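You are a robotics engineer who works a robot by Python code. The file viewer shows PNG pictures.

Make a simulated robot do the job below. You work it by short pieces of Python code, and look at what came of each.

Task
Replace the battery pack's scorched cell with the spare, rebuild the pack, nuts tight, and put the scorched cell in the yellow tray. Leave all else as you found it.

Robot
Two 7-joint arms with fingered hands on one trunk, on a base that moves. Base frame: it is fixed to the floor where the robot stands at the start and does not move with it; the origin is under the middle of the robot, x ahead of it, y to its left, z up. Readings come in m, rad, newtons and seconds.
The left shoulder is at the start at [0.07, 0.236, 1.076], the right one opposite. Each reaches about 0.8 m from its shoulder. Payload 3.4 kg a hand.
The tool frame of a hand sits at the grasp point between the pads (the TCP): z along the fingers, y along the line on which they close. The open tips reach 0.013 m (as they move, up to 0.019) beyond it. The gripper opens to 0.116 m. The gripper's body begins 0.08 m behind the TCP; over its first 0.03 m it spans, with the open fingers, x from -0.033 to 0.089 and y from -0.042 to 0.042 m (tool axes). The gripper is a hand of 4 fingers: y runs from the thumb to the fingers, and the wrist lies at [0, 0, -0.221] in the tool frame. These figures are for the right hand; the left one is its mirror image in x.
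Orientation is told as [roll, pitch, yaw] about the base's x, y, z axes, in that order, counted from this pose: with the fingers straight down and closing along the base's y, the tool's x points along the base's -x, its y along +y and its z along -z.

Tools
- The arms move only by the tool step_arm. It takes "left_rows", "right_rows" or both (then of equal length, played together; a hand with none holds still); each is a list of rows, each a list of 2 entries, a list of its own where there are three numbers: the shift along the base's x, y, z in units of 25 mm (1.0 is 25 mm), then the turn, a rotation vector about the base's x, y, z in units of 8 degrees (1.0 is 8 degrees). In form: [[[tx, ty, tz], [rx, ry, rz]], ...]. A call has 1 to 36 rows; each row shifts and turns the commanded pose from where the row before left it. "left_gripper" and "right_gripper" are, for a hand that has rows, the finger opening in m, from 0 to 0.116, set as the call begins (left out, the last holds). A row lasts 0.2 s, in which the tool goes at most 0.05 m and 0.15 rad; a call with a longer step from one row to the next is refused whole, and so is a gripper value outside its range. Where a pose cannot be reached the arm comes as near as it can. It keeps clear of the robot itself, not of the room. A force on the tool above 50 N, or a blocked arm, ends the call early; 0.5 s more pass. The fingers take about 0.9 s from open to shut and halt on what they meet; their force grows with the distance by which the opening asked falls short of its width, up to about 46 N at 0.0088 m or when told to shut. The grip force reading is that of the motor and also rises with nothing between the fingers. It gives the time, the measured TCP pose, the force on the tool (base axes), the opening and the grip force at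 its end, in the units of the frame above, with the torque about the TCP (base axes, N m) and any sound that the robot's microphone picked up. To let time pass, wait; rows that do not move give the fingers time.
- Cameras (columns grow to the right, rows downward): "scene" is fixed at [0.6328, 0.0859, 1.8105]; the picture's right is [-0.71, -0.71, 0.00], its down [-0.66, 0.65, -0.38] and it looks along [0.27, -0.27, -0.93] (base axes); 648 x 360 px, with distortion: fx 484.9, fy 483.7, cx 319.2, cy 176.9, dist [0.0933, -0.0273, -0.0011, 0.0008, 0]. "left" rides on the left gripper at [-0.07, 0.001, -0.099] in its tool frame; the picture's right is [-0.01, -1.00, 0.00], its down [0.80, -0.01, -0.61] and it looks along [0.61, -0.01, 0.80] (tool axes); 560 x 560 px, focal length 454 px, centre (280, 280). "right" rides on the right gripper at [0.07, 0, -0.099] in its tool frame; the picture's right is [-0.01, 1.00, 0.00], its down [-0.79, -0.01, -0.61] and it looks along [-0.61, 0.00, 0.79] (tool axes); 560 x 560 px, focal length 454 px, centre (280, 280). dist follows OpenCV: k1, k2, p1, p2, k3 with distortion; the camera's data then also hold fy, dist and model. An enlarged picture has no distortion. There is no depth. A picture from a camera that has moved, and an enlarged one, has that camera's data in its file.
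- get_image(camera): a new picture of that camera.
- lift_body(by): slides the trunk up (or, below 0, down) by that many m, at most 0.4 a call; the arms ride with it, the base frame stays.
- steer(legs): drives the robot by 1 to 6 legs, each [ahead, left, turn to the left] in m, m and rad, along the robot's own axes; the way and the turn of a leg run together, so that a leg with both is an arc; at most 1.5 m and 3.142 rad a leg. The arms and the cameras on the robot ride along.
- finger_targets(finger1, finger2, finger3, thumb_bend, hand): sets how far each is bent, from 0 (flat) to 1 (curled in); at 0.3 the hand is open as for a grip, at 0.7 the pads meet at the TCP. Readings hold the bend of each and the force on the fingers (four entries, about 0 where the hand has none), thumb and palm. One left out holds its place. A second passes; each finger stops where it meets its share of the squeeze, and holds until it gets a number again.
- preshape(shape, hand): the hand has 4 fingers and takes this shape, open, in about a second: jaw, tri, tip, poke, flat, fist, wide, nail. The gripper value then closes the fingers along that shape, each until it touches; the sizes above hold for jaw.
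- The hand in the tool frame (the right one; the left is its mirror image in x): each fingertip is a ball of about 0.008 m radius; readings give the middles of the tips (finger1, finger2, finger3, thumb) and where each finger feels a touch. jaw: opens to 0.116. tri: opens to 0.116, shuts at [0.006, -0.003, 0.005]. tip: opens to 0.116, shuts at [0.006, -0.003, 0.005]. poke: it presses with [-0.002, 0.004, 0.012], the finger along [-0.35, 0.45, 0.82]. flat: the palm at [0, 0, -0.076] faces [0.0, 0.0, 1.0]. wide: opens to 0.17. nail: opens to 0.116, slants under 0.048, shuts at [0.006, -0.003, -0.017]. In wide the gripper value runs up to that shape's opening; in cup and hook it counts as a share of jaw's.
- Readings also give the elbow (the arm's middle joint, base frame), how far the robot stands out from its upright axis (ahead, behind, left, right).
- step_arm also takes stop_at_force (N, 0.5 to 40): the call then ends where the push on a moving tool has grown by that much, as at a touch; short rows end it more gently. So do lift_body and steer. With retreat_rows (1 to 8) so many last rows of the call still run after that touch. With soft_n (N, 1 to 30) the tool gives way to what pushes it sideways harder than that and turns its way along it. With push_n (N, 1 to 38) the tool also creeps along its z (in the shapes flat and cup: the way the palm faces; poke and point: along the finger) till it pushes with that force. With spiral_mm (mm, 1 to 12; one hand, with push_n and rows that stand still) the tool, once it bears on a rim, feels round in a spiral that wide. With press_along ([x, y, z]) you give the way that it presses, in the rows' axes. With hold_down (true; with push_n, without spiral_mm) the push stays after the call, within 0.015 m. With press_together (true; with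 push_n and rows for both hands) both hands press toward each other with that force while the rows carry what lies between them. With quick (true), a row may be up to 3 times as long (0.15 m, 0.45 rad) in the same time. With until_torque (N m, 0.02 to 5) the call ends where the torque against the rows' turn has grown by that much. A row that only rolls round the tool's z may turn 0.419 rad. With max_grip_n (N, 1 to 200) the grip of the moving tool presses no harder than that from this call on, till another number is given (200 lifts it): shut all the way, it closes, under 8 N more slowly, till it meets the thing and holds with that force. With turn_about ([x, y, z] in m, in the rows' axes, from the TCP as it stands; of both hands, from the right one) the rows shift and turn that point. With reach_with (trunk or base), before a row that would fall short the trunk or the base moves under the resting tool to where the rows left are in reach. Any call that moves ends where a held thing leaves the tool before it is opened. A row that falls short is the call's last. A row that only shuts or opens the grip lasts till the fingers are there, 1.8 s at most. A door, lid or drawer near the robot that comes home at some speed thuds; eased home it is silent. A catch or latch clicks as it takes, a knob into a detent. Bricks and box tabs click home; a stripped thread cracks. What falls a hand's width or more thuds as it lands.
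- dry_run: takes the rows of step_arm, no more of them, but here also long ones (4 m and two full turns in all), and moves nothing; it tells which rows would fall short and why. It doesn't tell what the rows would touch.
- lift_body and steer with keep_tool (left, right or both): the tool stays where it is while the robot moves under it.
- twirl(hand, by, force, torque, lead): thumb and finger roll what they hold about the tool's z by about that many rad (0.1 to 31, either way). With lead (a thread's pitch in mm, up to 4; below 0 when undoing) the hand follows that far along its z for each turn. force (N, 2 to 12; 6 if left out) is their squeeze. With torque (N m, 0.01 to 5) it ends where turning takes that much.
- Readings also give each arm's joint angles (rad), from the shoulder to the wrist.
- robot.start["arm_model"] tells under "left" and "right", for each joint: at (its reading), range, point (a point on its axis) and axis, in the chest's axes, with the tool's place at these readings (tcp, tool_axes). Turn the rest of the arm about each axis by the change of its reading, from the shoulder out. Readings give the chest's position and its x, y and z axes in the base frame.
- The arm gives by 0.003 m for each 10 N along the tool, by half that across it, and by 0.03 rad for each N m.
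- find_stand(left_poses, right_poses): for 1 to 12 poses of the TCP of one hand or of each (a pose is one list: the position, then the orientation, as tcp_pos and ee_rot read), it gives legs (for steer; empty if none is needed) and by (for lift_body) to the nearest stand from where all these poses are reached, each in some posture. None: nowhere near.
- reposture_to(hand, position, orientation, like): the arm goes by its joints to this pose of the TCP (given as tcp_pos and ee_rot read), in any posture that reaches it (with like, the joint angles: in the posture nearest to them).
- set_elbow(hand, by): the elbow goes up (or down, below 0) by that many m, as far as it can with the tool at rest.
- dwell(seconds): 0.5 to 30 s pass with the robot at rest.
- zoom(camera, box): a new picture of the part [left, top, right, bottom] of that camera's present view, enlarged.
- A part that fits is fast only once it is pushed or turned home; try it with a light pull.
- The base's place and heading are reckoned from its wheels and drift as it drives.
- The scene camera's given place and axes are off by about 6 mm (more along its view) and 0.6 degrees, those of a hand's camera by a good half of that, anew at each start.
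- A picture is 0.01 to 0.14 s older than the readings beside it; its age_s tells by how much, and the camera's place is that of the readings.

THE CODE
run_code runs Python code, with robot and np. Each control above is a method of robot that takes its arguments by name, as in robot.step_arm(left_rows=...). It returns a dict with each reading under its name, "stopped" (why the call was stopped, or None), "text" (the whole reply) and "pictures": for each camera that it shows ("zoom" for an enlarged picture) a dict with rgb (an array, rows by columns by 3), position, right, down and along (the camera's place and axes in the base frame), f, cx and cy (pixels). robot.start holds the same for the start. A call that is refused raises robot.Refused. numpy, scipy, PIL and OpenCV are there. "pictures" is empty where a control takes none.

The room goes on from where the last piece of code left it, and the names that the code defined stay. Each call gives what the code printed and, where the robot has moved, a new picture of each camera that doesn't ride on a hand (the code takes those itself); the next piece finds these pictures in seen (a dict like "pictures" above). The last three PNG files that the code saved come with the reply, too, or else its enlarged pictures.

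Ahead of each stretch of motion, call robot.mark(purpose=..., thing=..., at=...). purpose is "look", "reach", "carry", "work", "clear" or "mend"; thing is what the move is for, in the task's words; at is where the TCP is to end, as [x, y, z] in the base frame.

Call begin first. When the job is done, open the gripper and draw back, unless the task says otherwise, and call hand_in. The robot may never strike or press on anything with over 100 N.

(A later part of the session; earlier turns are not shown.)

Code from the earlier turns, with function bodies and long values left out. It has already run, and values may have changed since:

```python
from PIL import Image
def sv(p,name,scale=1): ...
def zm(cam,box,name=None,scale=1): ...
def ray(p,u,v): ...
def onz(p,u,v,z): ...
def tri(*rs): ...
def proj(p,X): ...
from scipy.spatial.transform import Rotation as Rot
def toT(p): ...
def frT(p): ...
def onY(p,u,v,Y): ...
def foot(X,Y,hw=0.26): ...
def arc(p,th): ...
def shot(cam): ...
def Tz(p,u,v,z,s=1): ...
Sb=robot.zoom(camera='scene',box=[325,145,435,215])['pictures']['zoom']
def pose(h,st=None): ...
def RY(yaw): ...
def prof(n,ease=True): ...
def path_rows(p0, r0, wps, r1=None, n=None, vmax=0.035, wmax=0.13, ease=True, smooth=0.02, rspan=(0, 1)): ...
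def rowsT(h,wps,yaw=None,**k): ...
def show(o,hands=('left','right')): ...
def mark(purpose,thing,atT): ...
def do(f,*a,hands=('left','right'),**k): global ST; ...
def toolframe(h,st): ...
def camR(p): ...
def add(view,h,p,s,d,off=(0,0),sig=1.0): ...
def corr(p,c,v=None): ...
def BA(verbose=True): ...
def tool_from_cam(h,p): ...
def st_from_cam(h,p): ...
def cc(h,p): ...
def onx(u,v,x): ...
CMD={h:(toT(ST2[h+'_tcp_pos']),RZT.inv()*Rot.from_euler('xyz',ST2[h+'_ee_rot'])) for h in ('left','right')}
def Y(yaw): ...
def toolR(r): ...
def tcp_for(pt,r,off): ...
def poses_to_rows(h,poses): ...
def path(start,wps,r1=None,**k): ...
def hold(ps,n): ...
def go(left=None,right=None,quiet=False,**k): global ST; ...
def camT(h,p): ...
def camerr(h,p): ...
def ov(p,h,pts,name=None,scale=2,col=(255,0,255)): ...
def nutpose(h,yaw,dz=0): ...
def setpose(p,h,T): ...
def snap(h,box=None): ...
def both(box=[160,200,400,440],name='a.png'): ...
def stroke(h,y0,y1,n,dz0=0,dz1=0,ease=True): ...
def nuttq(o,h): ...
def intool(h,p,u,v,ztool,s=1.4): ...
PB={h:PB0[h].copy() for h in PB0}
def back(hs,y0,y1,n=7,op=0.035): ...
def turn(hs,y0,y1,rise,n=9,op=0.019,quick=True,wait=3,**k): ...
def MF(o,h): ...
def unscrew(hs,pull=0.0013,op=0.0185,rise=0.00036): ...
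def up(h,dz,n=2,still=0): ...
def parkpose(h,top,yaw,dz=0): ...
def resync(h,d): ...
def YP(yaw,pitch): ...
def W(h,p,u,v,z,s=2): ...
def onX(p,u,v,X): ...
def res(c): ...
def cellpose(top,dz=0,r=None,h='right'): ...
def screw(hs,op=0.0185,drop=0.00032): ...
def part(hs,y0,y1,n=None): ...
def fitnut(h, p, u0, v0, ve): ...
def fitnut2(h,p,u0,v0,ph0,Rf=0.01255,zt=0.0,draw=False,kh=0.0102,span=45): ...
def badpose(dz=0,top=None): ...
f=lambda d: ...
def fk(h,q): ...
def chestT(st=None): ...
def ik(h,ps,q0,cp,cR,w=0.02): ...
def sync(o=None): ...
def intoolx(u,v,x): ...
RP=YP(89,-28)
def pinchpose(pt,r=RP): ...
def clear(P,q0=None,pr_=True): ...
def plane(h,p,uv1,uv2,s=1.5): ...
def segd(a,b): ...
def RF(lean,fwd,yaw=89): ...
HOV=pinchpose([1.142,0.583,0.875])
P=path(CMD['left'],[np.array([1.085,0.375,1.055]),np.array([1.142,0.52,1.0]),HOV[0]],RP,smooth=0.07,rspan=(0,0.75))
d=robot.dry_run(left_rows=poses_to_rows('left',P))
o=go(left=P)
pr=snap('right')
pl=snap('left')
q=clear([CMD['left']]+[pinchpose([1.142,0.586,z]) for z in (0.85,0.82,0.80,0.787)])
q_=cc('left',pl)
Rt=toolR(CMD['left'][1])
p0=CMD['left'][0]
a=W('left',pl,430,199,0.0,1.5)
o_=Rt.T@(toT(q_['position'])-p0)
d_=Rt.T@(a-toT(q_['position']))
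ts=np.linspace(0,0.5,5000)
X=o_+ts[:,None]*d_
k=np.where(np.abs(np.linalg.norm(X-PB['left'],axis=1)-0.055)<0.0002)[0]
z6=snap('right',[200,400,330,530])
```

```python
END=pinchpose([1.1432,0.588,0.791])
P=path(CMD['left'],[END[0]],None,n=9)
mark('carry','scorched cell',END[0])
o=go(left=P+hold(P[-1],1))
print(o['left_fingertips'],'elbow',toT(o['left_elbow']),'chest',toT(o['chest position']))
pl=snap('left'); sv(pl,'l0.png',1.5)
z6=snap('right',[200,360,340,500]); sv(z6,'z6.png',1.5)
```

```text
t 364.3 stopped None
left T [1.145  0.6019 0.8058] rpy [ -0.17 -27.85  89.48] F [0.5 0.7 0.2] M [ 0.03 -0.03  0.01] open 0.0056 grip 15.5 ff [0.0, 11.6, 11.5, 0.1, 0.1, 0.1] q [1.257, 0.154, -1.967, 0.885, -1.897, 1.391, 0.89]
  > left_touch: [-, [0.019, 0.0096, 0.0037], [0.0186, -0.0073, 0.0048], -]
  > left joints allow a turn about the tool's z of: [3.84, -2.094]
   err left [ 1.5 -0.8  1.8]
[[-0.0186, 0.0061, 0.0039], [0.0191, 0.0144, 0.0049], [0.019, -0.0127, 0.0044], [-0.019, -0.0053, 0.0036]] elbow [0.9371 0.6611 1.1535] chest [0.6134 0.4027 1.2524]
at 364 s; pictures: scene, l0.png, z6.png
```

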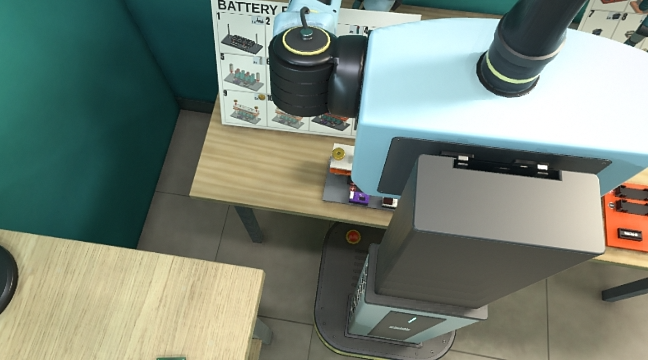

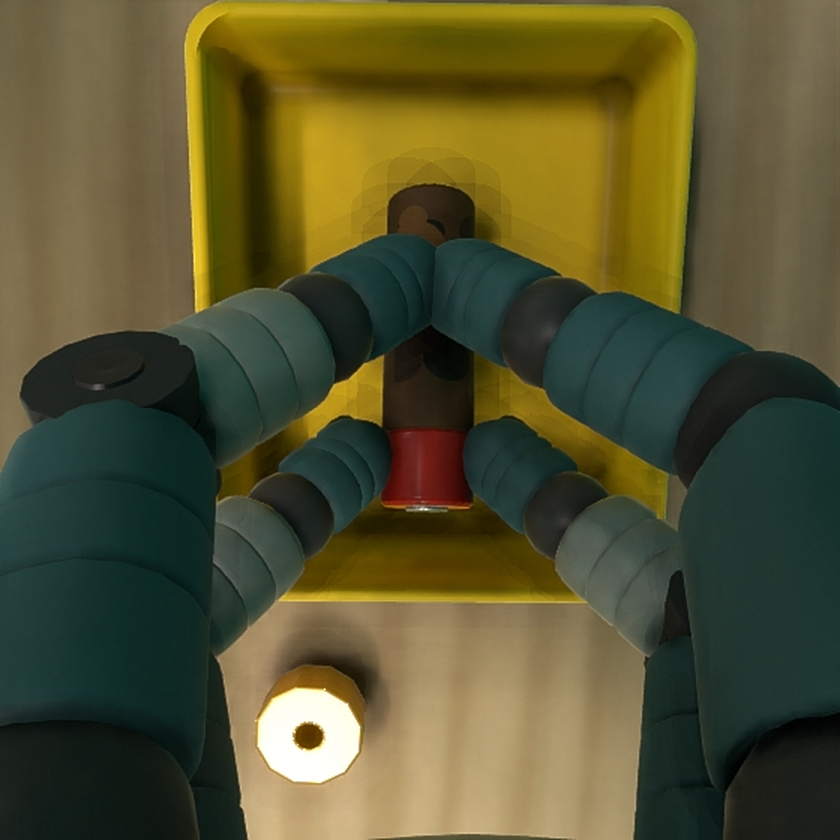

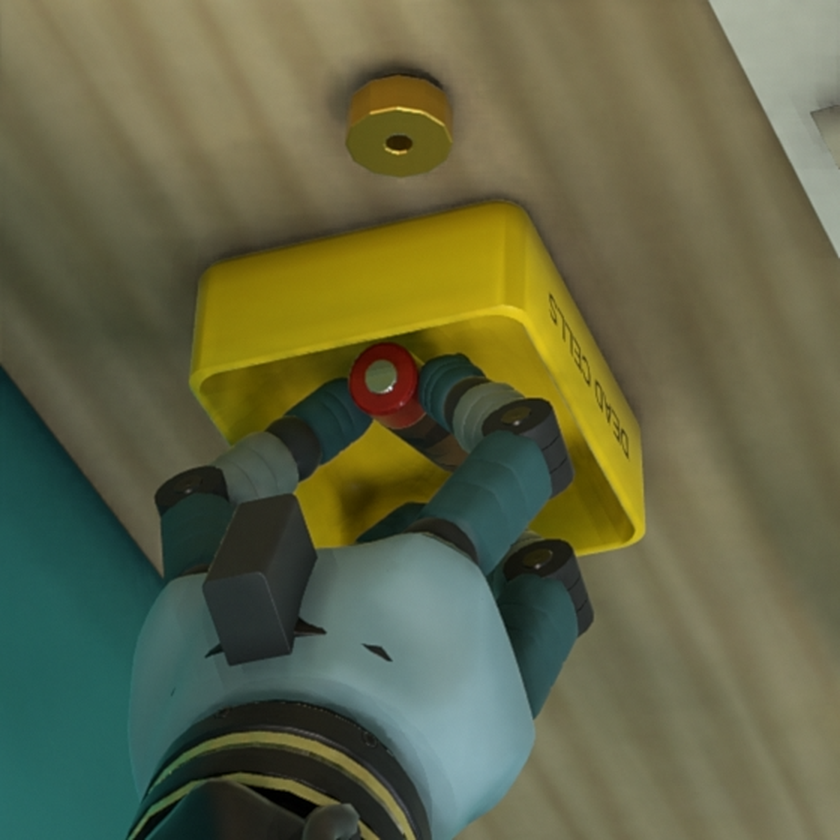

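```python
for z in (0.795,0.80,0.805):
    print(z,[W('left',pl,u,v,z,1.5)[:2].round(4) for u,v in ((186,50),(697,50),(440,602),(440,2))])
print('floor edge',[W('left',pl,u,v,0.763,1.5)[:2].round(4) for u,v in ((262,150),(622,150),(440,84))])
```

```text
0.795 [array([1.1009, 0.6618]), array([1.1902, 0.6605]), array([1.1442, 0.5589]), array([1.1453, 0.6689])]
0.8 [array([1.1025, 0.66  ]), array([1.1883, 0.6588]), array([1.1441, 0.5611]), array([1.1452, 0.6668])]
0.805 [array([1.104 , 0.6582]), array([1.1864, 0.6571]), array([1.1439, 0.5634]), array([1.145 , 0.6648])]
floor edge [array([1.1065, 0.652 ]), array([1.1869, 0.6508]), array([1.1464, 0.6653])]
at 364 s; pictures: none, as the robot has not moved
```

```python
P=path(CMD['left'],[CMD['left'][0]+[0.0005,0,-0.0065]],None,n=3)
mark('carry','scorched cell',P[-1][0])
o=go(left=P)
mark('clear','scorched cell',P[-1][0])
o=go(left=hold(CMD['left'],3),left_gripper=0.021)
print(o['left_fingertips'],o['text'][-300:])
pl=snap('left'); sv(pl,'l0.png',1.5)
z6=snap('right',[200,360,340,500]); sv(z6,'z6.png',1.5)
```

```text
t 365.3 stopped None
left T [1.1465 0.6032 0.7996] rpy [ -0.11 -27.96  89.42] F [-0.3 -0.3  1.2] M [ 0.04  0.04 -0.05] open 0.0056 grip 15.4 ff [0.1, 11.9, 11.7, 0.1, 0.0, 0.0] q [1.239, 0.136, -1.969, 0.845, -1.901, 1.377, 0.876]
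  > left_touch: [-, [0.0189, 0.0101, 0.0034], [0.0189, -0.0074, 0.0047], -]
  > left joints allow a turn about the tool's z of: [3.84, -2.094]
   err left [2.6 0.6 2.1]
t 366.8 stopped None
left T [1.1466 0.6031 0.7996] rpy [ -0.11 -27.9   89.48] F [ 0.3 -0.8  0. ] M [ 0.01  0.01 -0.01] open 0.0197 grip 0.0 ff [0.0, 0.0, 0.0, 0.0, 0.1, 0.1] q [1.239, 0.138, -1.969, 0.846, -1.901, 1.377, 0.878]
  > left joints allow a turn about the tool's z of: [3.84, -2.094]
   err left [2.7 0.5 2.1]
[[-0.0185, 0.0176, 0.0052], [0.0197, 0.017, 0.0053], [0.0191, -0.0192, 0.0052], [-0.0177, -0.0183, 0.0052]] t the tool's z of: [3.84, -2.094]
trunk travel left (down, up): [-0.759, 0.181]
robot x, y, heading: [0.6873, -0.2599, -0.919]
stands out: [0.596, 0.263, 0.322, 0.575]
chest position: [0.6868, -0.2583, 1.2524]
chest axes: [[0.6011, -0.7991, -0.0025], [0.7991, 0.6011, 0.0011], [0.0006, -0.0027, 1.0]]
at 367 s; pictures: scene, l0.png, z6.png
```

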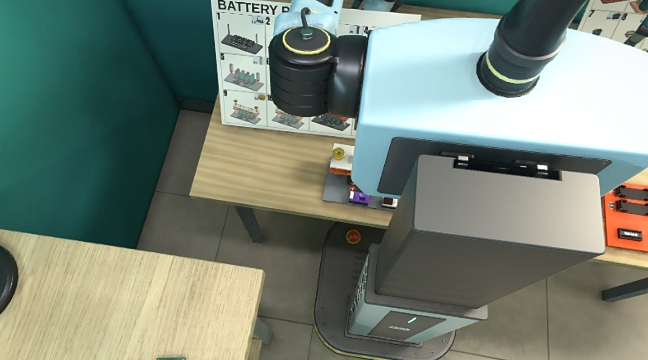

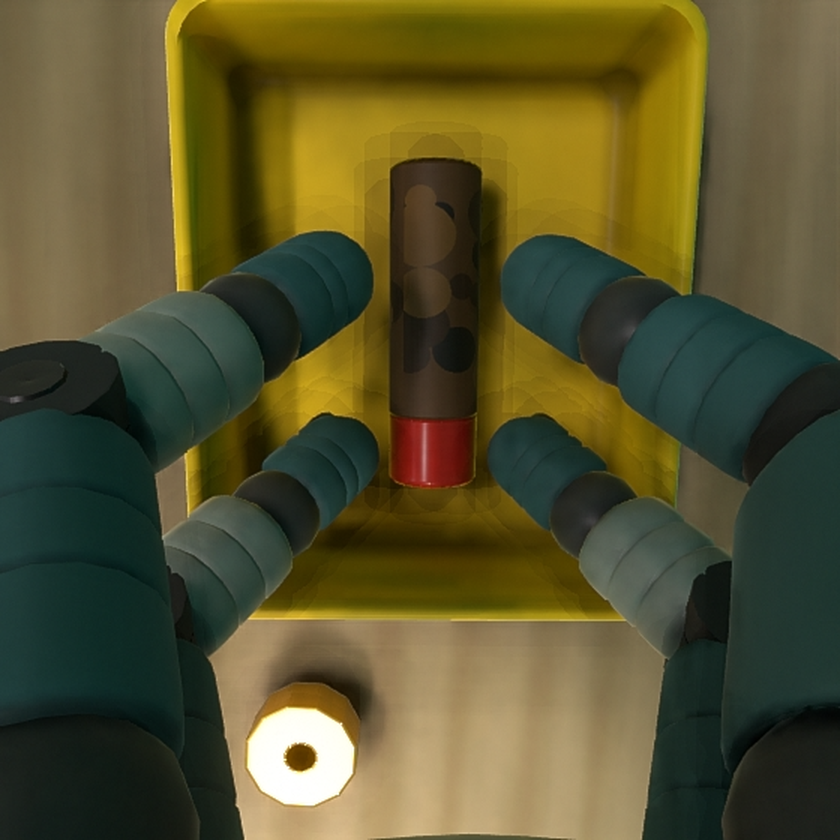

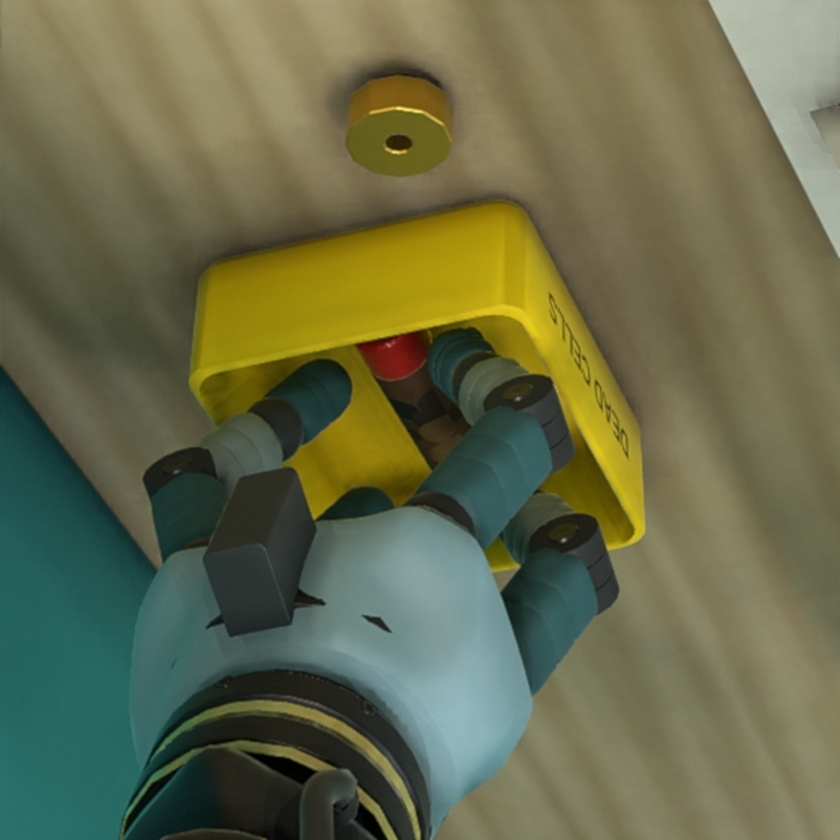

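```python
P1=path(CMD['left'],[CMD['left'][0]+[0,0,0.06]],None,n=4)
P2=path(P1[-1],[np.array([1.135,0.615,1.10]),np.array([1.05,0.63,1.115])],YP(80,0),smooth=0.07)
q=clear(P1+P2,pr_=True)
d=robot.dry_run(left_rows=poses_to_rows('left',P1+P2)); print(d['text'])
if d['text'].startswith('every row'):
    mark('clear','scorched cell',P2[-1][0])
    o=go(left=P1,quiet=True)
    if not o['stopped']:
        o=go(left=P2,left_gripper=0.085)
    pl=snap('left'); sv(pl,'l0.png',1.5)
    pr=snap('right'); sv(pr,'r0.png',1.5)
```

```text
[1.144 0.603 0.806] [ 1.25  0.15 -1.97  0.87 -1.9   1.39  0.88] 0.0 elb [0.93 0.66 1.16] fore 0.076 wrist 0.149 hand 0.13 wall 0.055
[1.144 0.603 0.827] [ 1.3   0.19 -1.96  0.97 -1.89  1.43  0.9 ] 0.0 elb [0.94 0.67 1.17] fore 0.091 wrist 0.147 hand 0.12 wall 0.055
[1.144 0.603 0.849] [ 1.35  0.23 -1.95  1.04 -1.88  1.47  0.92] 0.0 elb [0.94 0.68 1.18] fore 0.105 wrist 0.147 hand 0.114 wall 0.055
[1.144 0.603 0.857] [ 1.37  0.24 -1.94  1.07 -1.87  1.49  0.92] 0.0 elb [0.94 0.68 1.19] fore 0.111 wrist 0.147 hand 0.112 wall 0.055
[1.144 0.603 0.869] [ 1.39  0.27 -1.93  1.12 -1.86  1.5   0.92] 0.0 elb [0.94 0.69 1.2 ] fore 0.12 wrist 0.147 hand 0.108 wall 0.055
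[1.142 0.605 0.898] [ 1.45  0.35 -1.9   1.23 -1.83  1.52  0.91] 0.0 elb [0.94 0.71 1.21] fore 0.141 wrist 0.147 hand 0.103 wall 0.056
[1.141 0.606 0.932] [ 1.52  0.43 -1.86  1.33 -1.79  1.55  0.88] 0.0 elb [0.94 0.73 1.23] fore 0.166 wrist 0.147 hand 0.097 wall 0.057
[1.14  0.608 0.966] [ 1.57  0.49 -1.81  1.41 -1.74  1.58  0.85] 0.0 elb [0.93 0.75 1.25] fore 0.192 wrist 0.154 hand 0.088 wall 0.057
[1.139 0.61  0.999] [ 1.62  0.55 -1.77  1.46 -1.69  1.61  0.8 ] 0.0 elb [0.92 0.76 1.26] fore 0.217 wrist 0.169 hand 0.086 wall 0.058
[1.137 0.612 1.033] [ 1.67  0.6  -1.72  1.49 -1.63  1.64  0.76] 0.0 elb [0.92 0.78 1.27] fore 0.24 wrist 0.189 hand 0.09 wall 0.059
[1.136 0.613 1.067] [ 1.72  0.64 -1.67  1.5  -1.57  1.68  0.71] 0.0 elb [0.91 0.78 1.28] fore 0.261 wrist 0.213 hand 0.105 wall 0.06
[1.12  0.617 1.096] [ 1.76  0.71 -1.63  1.58 -1.51  1.71  0.7 ] 0.0 elb [0.9  0.8  1.29] fore 0.277 wrist 0.227 hand 0.114 wall 0.075
[1.089 0.623 1.108] [ 1.77  0.83 -1.59  1.73 -1.46  1.72  0.73] 0.0 elb [0.88 0.83 1.29] fore 0.283 wrist 0.224 hand 0.097 wall 0.105
[1.061 0.628 1.113] [ 1.78  0.93 -1.57  1.85 -1.41  1.71  0.75] 0.0 elb [0.86 0.85 1.29] fore 0.287 wrist 0.218 hand 0.082 wall 0.133
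[1.05  0.63  1.115] [ 1.78  0.97 -1.56  1.9  -1.4   1.71  0.75] 0.0 elb [0.85 0.85 1.29] fore 0.289 wrist 0.217 hand 0.073 wall 0.144
every row is in reach
left fingertips at the last pose, as now bent (base frame): [[1.139, -0.454, 1.111], [1.104, -0.471, 1.111], [1.121, -0.504, 1.111], [1.154, -0.487, 1.111]]
t 371.0 stopped None
left T [1.0553 0.6326 1.1181] rpy [ 0.    0.06 80.49] F [ 0.4 -0.3 -0.2] M [ 0.   -0.01 -0.02] open 0.0861 grip 0.0 ff [0.0, 0.1, 0.0, 0.1, 0.0, 0.0] q [1.791, 0.967, -1.559, 1.892, -1.391, 1.714, 0.757]
  > left joints allow a turn about the tool's z of: [3.665, -2.269]
   err left [5.3 2.6 3.1]
at 371 s; pictures: scene, l0.png, r0.png
```

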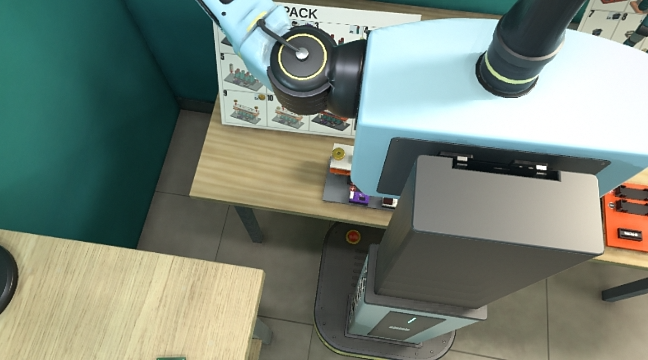

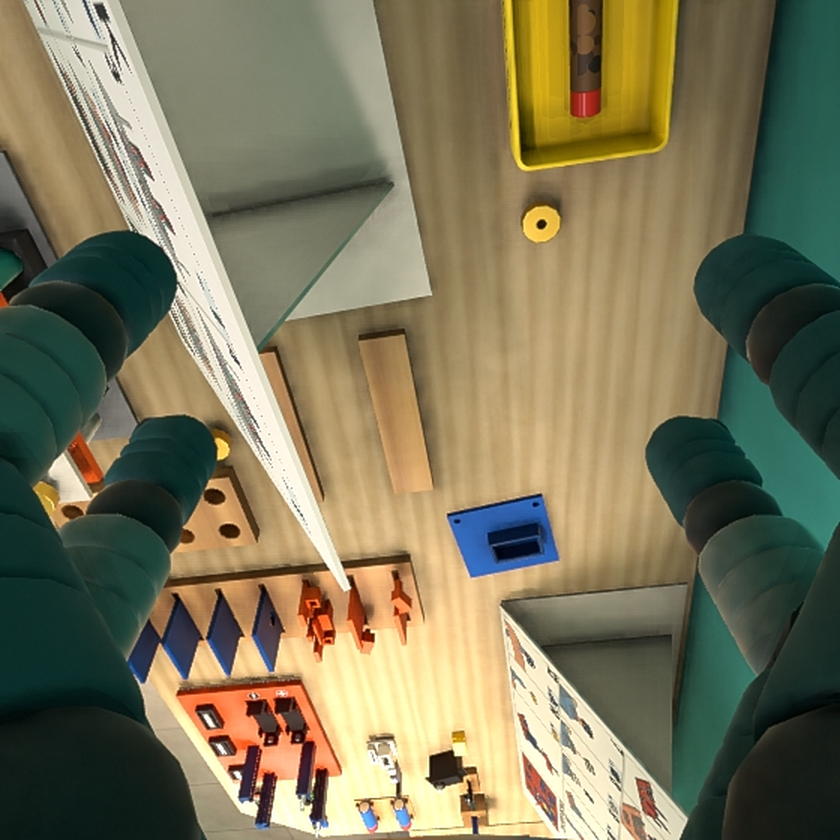

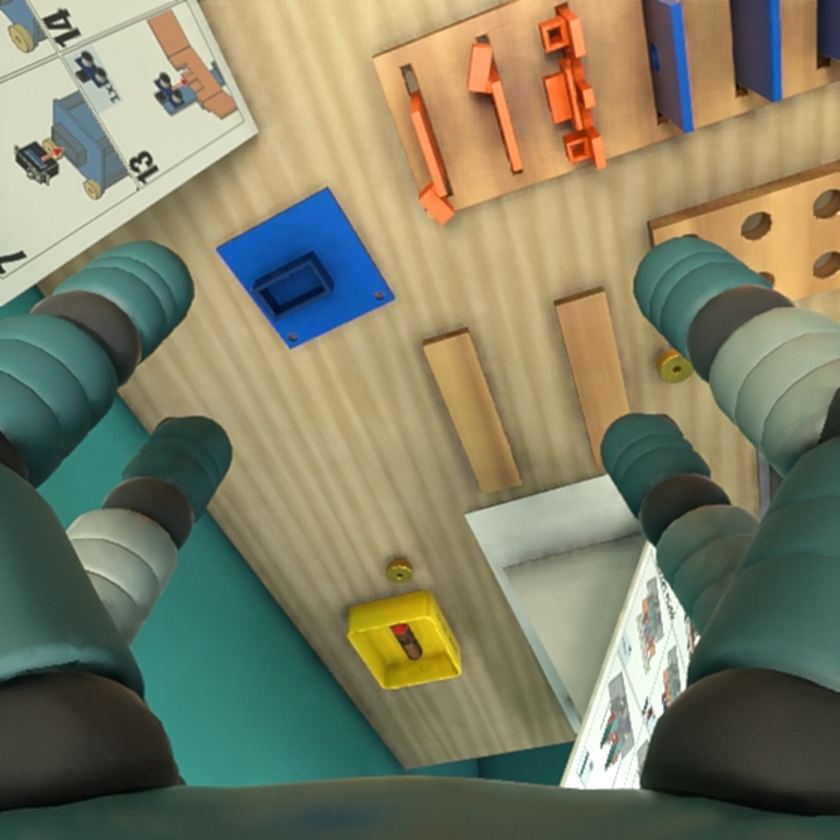

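```python
CM0=dict(CMD); c0=chestT()
mark('clear','scorched cell',CMD['left'][0]+[-0.28,-0.004,0])
o=do(robot.steer,legs=[[-0.28,0,0]])
c1=chestT(); dR=Rot.from_matrix(c1[1]@c0[1].T)
for h in CMD: CMD[h]=(c1[0]+dR.apply(CM0[h][0]-c0[0]),dR*CM0[h][1])
pl=snap('left'); sv(pl,'l0.png',1.5)
z7=snap('right',[110,330,390,560]); sv(z7,'z7.png',1.5)
Sn=zm('scene',[325,145,435,215])
a=np.vstack([Sb['rgb'],Sn['rgb']]); Image.fromarray(a).resize((int(a.shape[1]*1.4),int(a.shape[0]*1.4)),Image.LANCZOS).save('cmp.png')
```

```text
t 373.4 stopped None
left T [0.7675 0.6248 1.118 ] rpy [ 0.    0.06 80.26] F [-0.3  0.4  0.2] M [-0.01 -0.02  0.  ] open 0.0861 grip 0.1 ff [0.0, 0.0, 0.1, 0.0, 0.1, 0.0] q [1.791, 0.967, -1.559, 1.894, -1.391, 1.714, 0.761]
right T [0.6551 0.0982 1.1025] rpy [-0.23 -0.17 70.06] F [-0.   0.1 -0.2] M [ 0.   -0.01 -0.01] open 0.0747 grip 0.0 ff [0.0, 0.0, 0.0, 0.0, 0.0, 0.0] q [1.735, 1.538, -1.459, 2.356, -1.372, 1.754, 1.197]
at 373 s; pictures: scene, l0.png, z7.png, cmp.png
```

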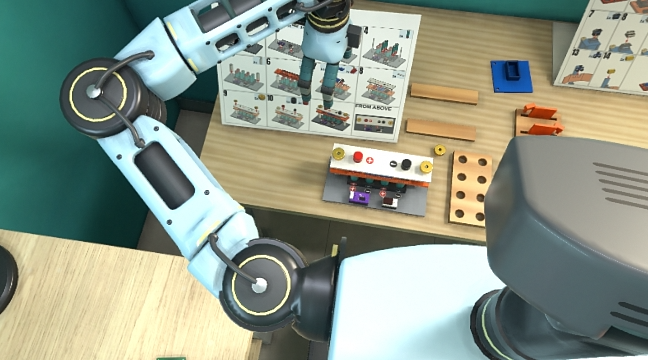

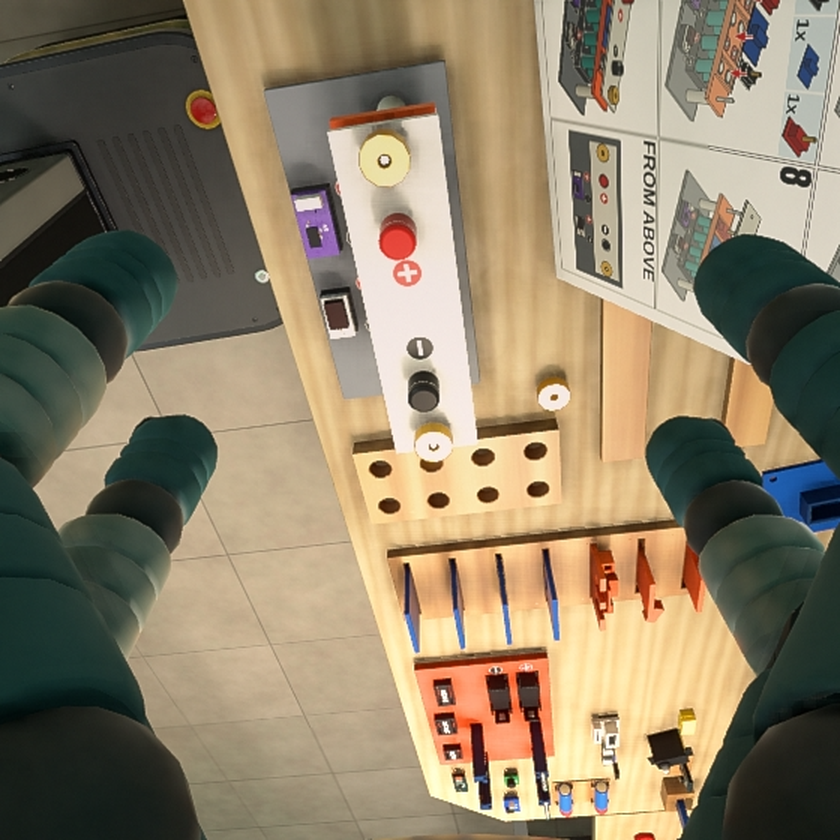

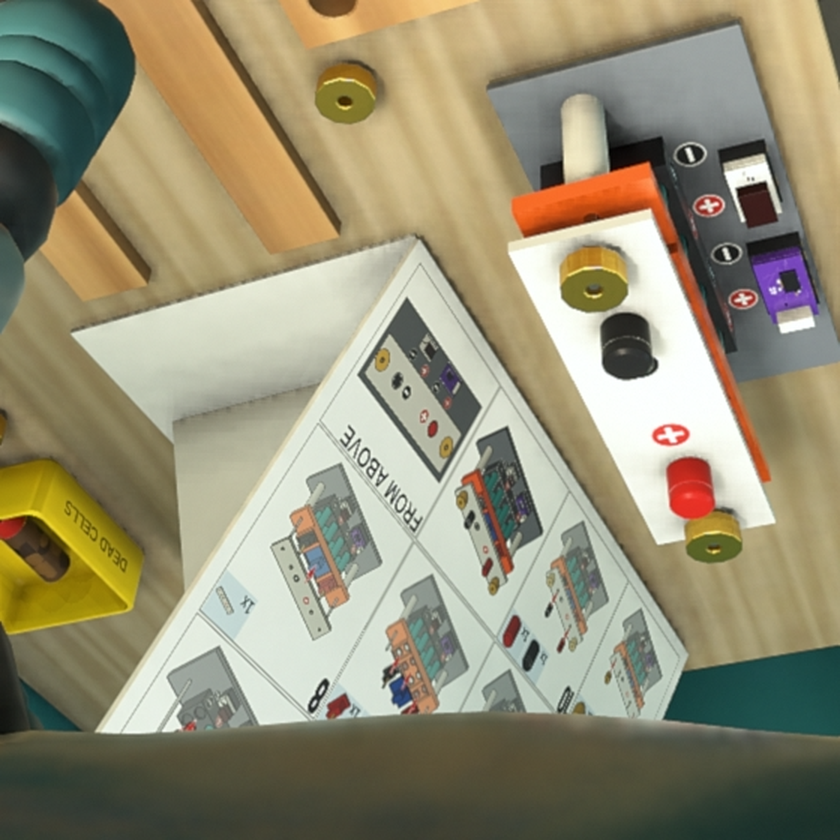

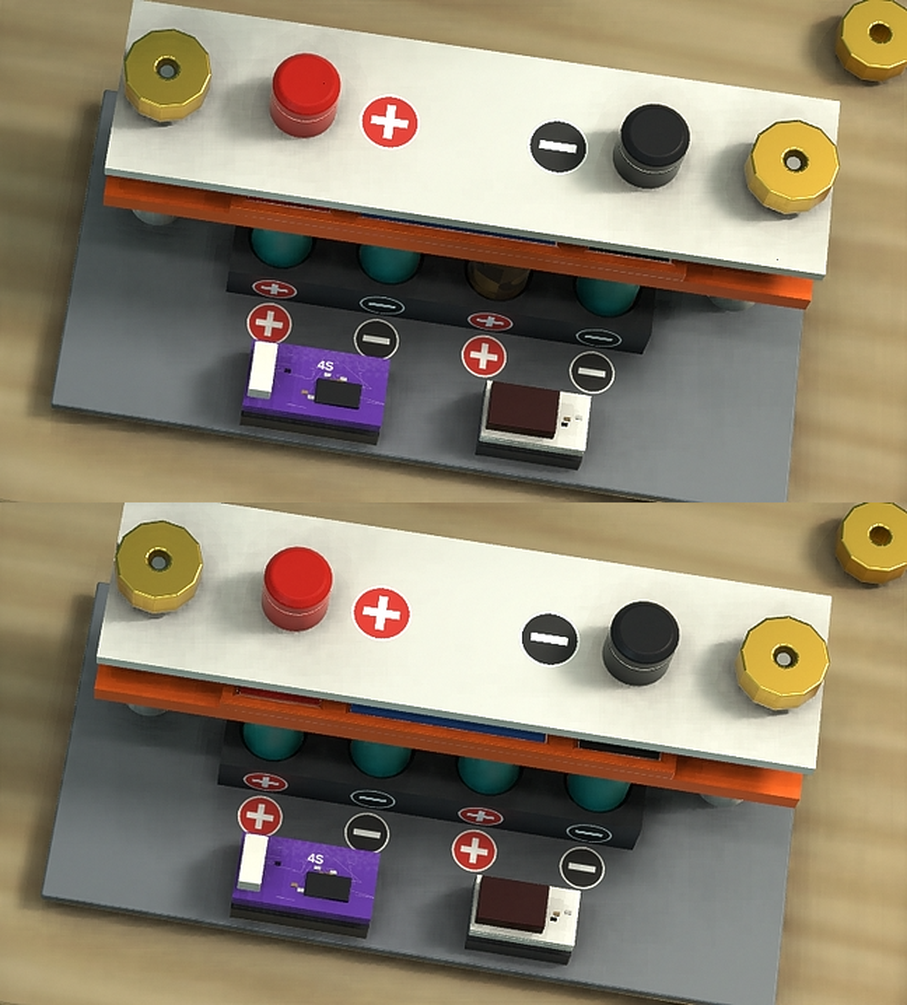

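```python
za=snap('right',[265,335,375,445]); sv(za,'za.png',1.6)
zb=snap('left',[190,30,320,160]); sv(zb,'zb.png',1.6)
zc=snap('right',[290,400,400,510]); sv(zc,'zc.png',1.6)
```

```text
at 373 s; pictures: za.png, zb.png, zc.png
```

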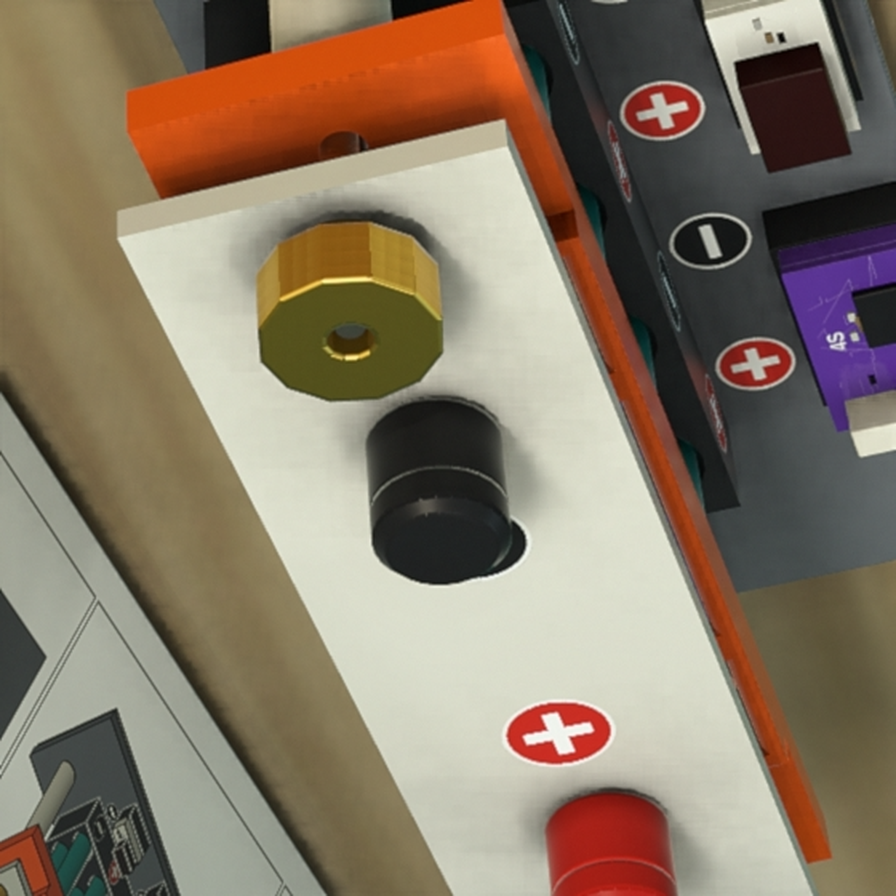

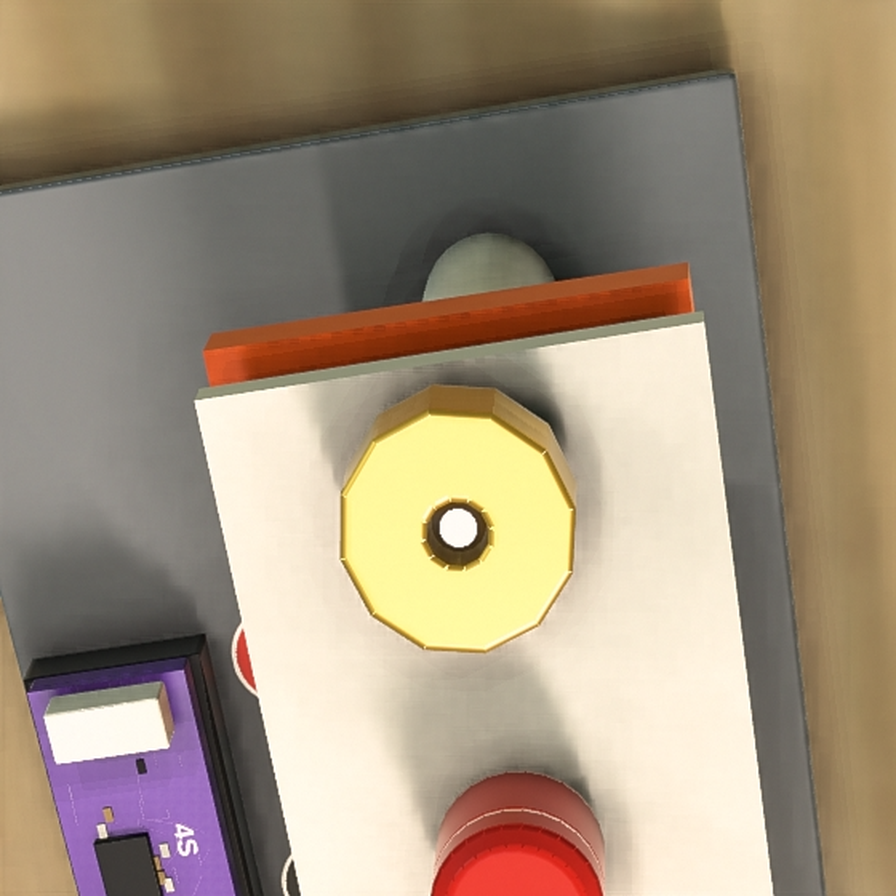

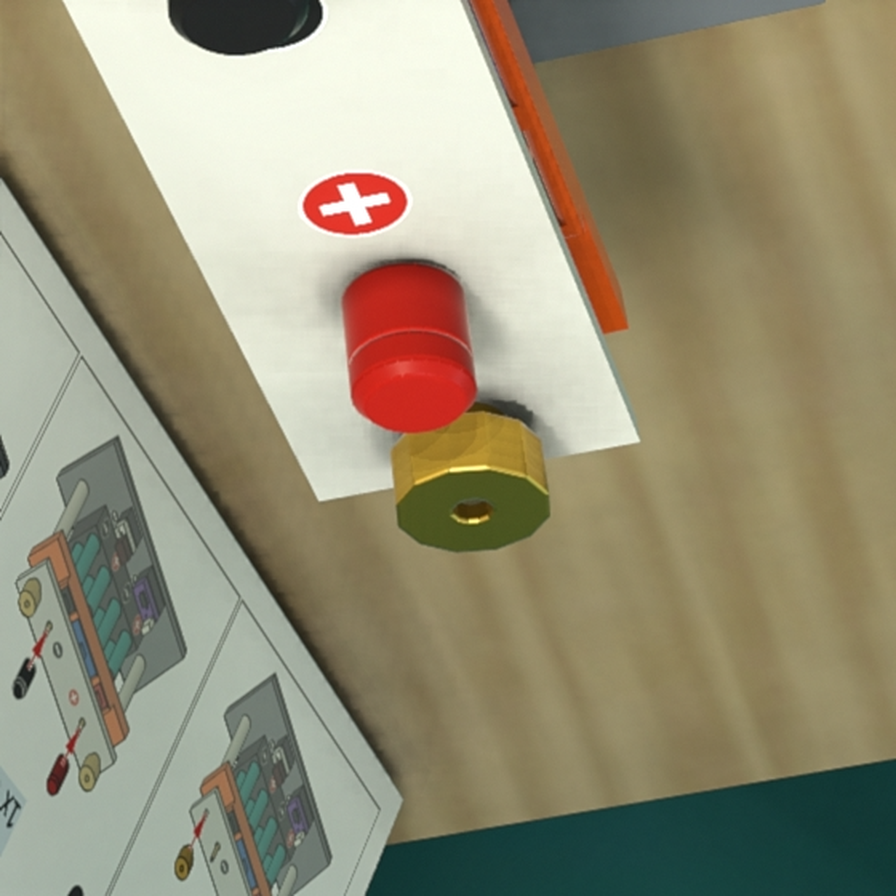

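Request:
hand_in()

```text
Handed in.
```

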